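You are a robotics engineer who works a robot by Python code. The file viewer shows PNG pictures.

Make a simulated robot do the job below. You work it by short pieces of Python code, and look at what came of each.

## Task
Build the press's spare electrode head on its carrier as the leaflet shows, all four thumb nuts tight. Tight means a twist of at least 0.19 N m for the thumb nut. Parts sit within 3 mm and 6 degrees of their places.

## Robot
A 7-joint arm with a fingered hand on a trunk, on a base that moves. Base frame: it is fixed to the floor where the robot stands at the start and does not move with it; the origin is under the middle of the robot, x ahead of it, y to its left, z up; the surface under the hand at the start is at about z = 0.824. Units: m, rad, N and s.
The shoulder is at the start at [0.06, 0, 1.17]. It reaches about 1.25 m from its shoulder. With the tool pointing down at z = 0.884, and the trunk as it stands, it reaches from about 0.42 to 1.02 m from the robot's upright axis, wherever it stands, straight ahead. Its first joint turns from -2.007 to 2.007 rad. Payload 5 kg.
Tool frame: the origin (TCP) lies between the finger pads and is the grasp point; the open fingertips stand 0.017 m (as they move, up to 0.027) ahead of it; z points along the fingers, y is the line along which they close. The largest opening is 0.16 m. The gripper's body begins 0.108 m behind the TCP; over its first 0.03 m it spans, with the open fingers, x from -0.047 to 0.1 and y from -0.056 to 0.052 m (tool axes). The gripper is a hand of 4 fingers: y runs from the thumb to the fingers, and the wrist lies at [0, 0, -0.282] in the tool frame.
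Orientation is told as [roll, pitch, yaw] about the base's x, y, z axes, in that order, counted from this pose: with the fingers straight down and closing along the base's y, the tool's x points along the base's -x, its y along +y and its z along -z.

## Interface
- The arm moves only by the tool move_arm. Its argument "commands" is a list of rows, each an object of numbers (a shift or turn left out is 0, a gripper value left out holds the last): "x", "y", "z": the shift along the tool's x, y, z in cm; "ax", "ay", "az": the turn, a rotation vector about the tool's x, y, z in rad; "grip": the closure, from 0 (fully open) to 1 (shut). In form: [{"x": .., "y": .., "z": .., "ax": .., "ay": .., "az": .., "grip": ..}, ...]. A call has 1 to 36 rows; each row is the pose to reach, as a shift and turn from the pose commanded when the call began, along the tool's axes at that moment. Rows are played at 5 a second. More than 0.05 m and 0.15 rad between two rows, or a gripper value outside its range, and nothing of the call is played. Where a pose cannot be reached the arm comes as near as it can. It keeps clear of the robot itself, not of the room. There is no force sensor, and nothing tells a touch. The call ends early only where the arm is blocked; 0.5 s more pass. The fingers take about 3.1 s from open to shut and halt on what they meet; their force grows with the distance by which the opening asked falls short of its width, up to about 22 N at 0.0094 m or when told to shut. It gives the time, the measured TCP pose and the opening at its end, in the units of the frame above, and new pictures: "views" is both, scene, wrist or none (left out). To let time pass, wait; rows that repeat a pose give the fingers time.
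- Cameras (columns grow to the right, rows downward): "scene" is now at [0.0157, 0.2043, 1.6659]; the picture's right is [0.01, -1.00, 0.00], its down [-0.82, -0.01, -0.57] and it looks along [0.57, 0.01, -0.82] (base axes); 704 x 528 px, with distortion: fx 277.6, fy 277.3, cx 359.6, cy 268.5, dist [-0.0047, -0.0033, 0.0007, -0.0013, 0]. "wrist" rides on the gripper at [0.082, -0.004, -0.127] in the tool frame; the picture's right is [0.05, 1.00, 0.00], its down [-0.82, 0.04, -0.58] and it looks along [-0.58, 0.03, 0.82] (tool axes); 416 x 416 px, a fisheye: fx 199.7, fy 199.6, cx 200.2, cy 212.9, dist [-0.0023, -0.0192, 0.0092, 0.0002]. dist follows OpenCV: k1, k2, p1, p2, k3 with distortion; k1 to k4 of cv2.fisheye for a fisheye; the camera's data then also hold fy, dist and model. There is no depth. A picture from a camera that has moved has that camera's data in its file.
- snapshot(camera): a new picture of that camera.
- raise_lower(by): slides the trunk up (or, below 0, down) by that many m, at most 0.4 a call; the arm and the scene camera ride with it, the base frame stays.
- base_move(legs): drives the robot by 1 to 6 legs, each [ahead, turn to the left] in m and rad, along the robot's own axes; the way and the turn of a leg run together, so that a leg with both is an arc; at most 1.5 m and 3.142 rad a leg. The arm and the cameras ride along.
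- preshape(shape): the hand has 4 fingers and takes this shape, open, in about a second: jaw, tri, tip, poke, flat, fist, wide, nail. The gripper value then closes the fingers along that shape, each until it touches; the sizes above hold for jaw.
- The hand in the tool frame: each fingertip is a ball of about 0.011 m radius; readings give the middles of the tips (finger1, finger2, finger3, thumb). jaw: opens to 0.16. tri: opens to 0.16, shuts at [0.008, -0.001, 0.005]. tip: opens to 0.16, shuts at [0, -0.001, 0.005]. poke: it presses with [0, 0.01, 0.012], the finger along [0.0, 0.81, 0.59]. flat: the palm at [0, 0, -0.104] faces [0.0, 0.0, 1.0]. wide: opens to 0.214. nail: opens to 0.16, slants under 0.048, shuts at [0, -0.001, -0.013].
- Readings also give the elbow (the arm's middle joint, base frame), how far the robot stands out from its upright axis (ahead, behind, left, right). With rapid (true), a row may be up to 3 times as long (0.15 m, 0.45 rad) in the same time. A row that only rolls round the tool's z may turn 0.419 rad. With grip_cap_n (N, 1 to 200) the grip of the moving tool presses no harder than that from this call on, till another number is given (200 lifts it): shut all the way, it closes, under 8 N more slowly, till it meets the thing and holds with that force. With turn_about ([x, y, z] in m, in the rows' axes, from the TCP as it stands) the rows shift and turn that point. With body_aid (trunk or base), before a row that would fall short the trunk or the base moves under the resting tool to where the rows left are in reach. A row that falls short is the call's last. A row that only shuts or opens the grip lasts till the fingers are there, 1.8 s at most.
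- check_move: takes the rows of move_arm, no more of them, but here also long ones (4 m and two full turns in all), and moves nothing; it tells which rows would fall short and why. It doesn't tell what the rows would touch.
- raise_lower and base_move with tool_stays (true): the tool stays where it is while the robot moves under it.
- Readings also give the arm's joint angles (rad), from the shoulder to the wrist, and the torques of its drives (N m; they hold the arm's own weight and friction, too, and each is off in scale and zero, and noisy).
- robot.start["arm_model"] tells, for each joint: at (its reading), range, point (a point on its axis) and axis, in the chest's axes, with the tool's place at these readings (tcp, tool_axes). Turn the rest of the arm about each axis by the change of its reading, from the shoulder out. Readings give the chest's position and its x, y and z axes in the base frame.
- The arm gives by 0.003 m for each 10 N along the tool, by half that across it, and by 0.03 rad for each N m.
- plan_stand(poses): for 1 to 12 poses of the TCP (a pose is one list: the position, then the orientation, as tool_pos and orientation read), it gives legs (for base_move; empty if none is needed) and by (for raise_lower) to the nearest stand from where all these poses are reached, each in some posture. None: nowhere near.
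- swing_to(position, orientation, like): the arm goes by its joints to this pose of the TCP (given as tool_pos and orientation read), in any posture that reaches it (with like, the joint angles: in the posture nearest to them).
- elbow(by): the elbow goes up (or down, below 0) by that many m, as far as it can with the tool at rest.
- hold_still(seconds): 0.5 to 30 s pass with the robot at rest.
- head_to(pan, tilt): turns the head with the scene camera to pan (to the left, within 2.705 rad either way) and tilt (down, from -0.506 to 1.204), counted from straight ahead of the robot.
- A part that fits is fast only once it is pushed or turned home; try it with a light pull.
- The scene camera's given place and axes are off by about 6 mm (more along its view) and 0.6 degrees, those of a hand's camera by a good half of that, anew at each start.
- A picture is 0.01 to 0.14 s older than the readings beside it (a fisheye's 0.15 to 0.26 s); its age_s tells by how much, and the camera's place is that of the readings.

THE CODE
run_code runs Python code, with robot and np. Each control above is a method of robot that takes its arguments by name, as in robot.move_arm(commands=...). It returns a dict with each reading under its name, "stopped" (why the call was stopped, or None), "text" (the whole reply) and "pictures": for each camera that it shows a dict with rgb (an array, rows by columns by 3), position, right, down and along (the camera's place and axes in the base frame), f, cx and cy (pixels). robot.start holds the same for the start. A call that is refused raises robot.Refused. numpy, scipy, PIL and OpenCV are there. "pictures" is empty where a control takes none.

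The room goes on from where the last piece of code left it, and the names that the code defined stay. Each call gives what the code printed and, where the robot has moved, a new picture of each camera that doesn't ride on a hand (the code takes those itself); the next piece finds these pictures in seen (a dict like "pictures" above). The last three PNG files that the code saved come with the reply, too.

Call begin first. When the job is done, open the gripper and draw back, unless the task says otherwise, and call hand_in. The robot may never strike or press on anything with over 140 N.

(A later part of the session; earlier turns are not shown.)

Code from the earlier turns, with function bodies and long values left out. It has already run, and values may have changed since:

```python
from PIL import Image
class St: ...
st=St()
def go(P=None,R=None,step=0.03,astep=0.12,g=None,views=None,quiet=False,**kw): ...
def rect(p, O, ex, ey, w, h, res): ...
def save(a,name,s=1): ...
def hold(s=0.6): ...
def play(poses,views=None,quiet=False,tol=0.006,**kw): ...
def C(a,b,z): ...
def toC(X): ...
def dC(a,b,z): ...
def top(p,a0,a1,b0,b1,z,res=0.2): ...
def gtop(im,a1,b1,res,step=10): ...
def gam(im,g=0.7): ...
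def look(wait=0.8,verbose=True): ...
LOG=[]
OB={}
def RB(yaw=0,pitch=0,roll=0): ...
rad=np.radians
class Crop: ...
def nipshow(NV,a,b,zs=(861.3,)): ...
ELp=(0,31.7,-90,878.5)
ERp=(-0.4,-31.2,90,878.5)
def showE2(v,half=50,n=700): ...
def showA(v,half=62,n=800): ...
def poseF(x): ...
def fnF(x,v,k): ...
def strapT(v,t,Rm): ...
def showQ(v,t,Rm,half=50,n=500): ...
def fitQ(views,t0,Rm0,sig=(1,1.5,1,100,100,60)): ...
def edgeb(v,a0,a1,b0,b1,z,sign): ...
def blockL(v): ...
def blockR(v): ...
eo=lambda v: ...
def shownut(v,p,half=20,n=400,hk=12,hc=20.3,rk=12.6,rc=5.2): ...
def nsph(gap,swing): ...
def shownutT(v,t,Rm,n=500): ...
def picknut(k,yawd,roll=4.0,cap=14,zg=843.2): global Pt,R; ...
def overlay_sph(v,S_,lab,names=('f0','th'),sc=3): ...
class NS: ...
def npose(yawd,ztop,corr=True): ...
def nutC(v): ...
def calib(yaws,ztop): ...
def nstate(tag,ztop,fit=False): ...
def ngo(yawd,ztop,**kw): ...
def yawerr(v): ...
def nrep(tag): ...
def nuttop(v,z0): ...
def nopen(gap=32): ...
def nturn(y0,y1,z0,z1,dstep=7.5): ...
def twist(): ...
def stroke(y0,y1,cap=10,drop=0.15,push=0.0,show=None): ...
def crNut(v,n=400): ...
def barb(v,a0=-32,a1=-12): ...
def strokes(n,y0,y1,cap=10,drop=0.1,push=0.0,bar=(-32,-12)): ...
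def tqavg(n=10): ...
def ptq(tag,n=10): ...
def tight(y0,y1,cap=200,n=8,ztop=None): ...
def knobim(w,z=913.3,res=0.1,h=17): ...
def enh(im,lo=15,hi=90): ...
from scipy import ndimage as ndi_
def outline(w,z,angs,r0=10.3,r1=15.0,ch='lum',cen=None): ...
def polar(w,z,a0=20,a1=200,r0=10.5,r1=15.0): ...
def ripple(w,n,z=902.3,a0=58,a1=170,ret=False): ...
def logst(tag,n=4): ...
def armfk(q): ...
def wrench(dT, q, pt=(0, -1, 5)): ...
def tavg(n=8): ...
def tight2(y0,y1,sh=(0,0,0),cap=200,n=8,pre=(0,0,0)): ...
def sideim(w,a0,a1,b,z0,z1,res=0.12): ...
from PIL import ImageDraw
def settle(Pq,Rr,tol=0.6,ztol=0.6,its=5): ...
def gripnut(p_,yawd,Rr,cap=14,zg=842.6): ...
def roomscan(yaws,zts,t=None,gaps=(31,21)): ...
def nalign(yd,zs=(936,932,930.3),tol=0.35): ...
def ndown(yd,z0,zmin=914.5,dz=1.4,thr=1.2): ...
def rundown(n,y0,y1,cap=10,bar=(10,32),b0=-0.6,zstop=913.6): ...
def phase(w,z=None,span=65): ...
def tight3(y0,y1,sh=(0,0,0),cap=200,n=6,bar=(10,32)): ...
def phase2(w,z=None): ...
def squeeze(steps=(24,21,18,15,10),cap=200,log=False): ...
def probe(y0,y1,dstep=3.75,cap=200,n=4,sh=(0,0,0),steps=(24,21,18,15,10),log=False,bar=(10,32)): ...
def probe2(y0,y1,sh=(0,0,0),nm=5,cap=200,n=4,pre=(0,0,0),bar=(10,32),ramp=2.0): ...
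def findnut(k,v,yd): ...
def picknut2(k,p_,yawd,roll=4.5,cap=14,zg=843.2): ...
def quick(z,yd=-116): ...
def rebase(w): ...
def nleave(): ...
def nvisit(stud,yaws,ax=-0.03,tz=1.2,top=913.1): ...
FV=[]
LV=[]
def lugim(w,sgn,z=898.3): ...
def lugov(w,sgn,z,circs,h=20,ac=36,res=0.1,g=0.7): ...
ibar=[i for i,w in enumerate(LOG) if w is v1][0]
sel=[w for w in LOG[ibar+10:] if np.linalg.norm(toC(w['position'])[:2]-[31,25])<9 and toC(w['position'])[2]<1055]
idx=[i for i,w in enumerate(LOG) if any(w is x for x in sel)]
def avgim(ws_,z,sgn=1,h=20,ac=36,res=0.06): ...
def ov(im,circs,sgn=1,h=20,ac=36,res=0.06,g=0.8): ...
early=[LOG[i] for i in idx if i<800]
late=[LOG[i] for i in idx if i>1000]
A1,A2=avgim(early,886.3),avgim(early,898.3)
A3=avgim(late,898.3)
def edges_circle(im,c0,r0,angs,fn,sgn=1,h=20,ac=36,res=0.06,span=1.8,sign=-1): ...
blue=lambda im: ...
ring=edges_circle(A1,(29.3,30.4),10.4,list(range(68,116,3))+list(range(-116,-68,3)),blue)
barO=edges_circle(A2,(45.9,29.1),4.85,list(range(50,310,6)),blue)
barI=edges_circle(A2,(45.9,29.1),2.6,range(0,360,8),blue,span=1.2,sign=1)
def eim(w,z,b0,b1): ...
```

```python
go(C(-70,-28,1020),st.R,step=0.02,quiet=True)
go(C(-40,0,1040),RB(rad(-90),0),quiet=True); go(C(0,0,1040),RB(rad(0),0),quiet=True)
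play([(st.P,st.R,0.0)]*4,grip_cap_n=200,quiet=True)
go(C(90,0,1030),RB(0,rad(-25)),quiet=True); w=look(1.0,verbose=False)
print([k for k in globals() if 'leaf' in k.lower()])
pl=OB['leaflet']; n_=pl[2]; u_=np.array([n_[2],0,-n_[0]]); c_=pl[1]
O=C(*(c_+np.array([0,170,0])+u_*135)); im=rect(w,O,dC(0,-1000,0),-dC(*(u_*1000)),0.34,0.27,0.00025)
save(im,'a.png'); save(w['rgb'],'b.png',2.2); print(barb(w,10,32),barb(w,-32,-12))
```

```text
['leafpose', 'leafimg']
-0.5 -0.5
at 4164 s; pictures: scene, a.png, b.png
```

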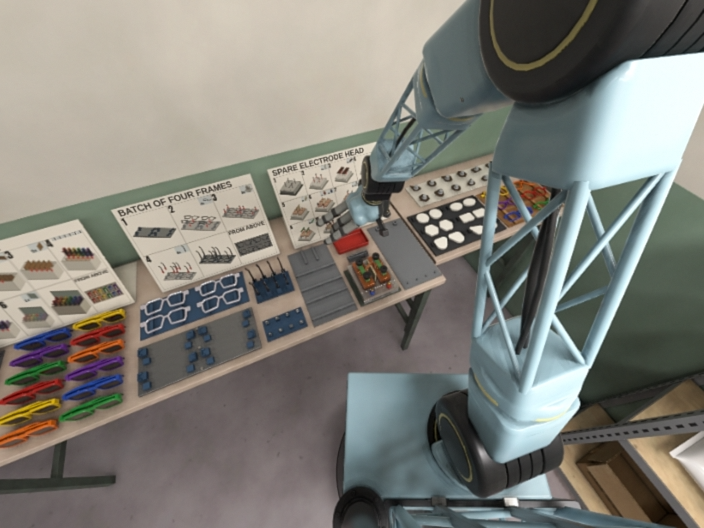

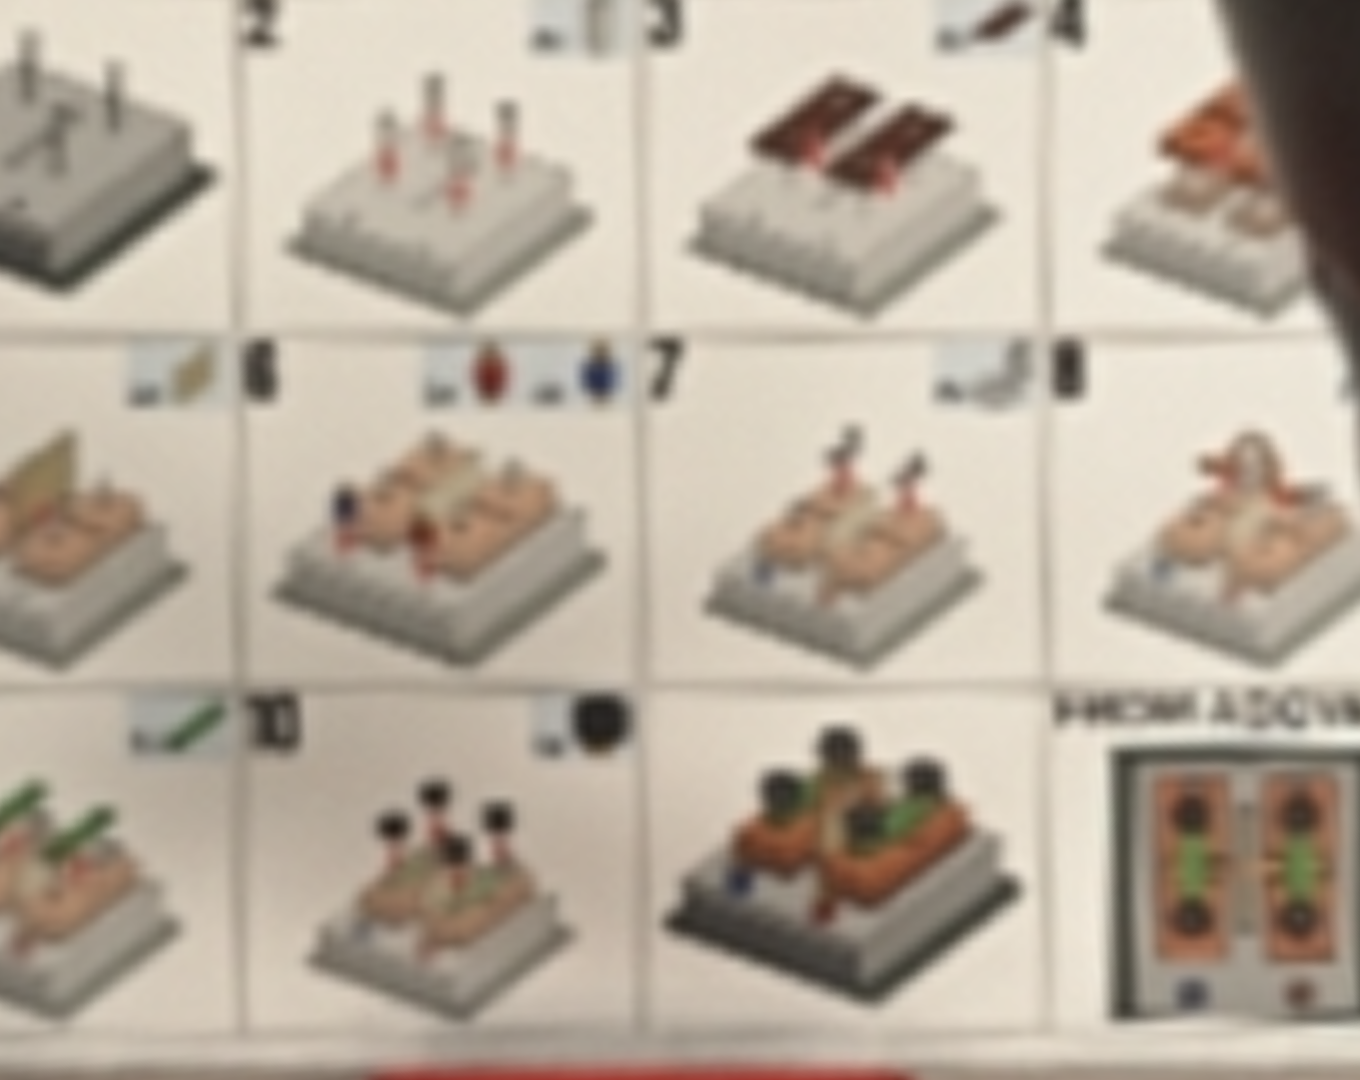

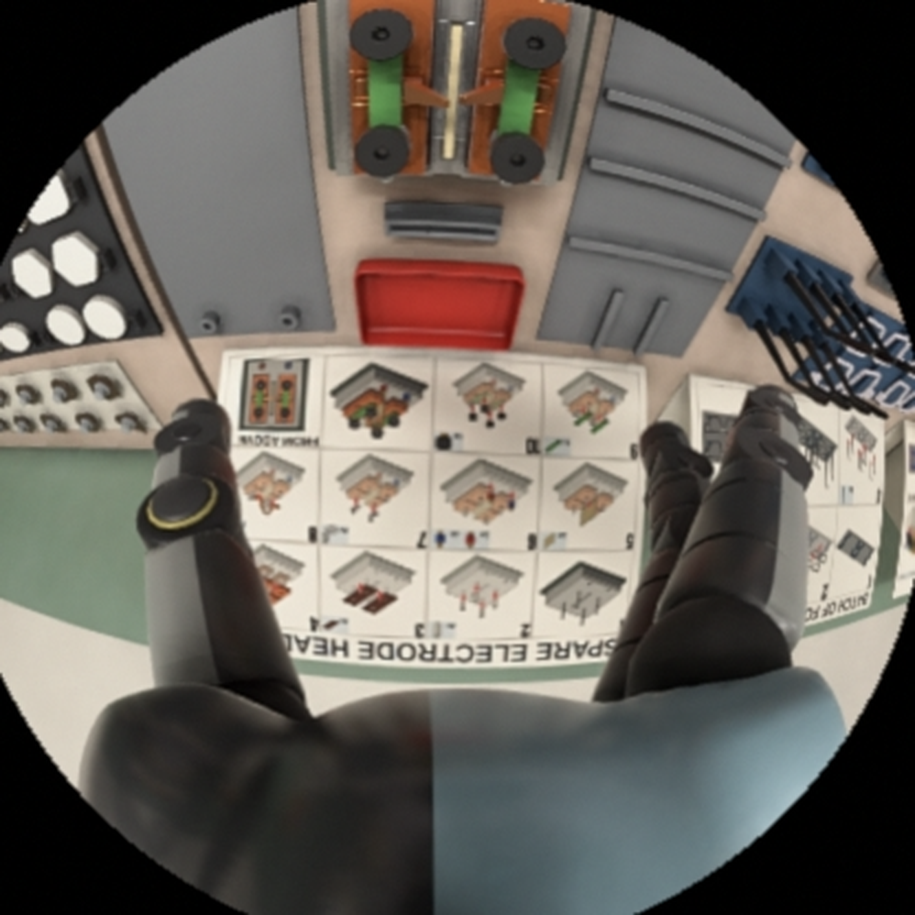

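```python
go(C(40,0,1100),RB(0,0),quiet=True); hold(3.0)
w=look(0.5); print(barb(w,10,32),barb(w,-32,-12),st.r['finger_gap'],st.r['tool_pos'])
save(Crop(w,C(-10,0,885),110,700).im,'a.png')
s0=robot.start['pictures']['scene']['rgb']; save(s0,'b.png')
```

```text
loc n=39/331 TCP [  38.52   -0.62 1098.89] sd [0.21 0.17 0.16] -cmd [-1.48 -0.62 -1.11] rot-cmd [11.2  0.5 -2. ]
-0.7 -0.7 0.16 [0.5979, 0.1903, 1.0995]
at 4168 s; pictures: scene, a.png, b.png
```

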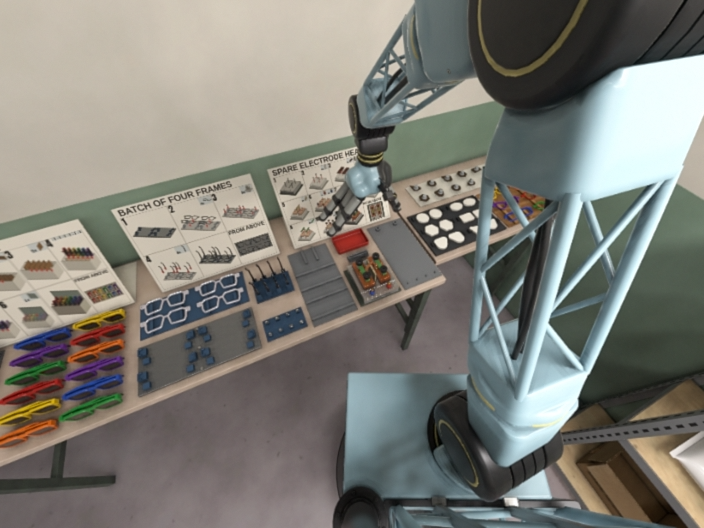

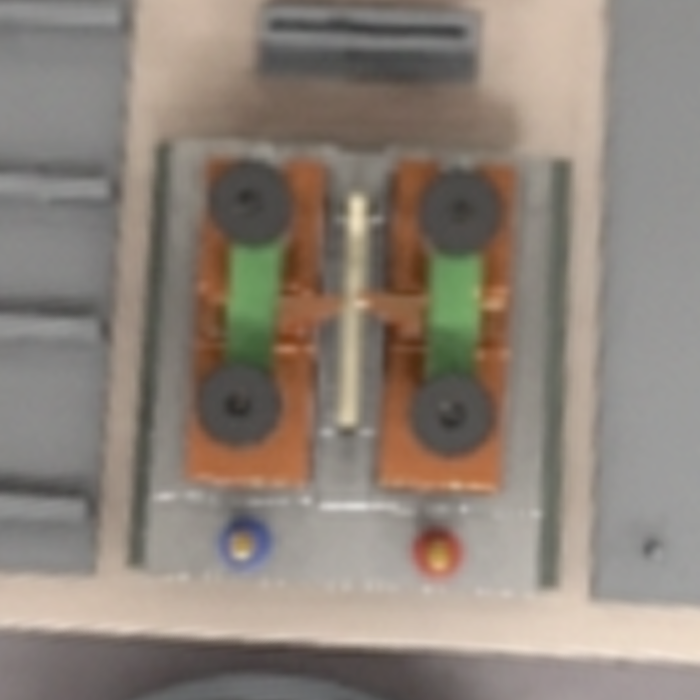

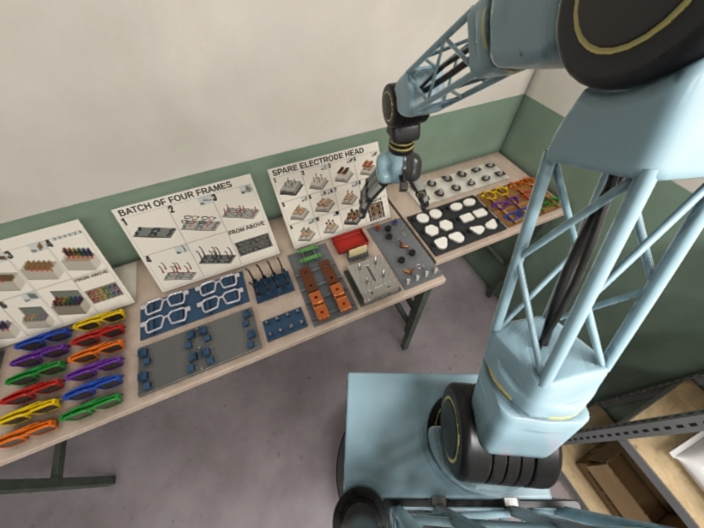

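Request:
hand_in()

```text
Handed in.
```

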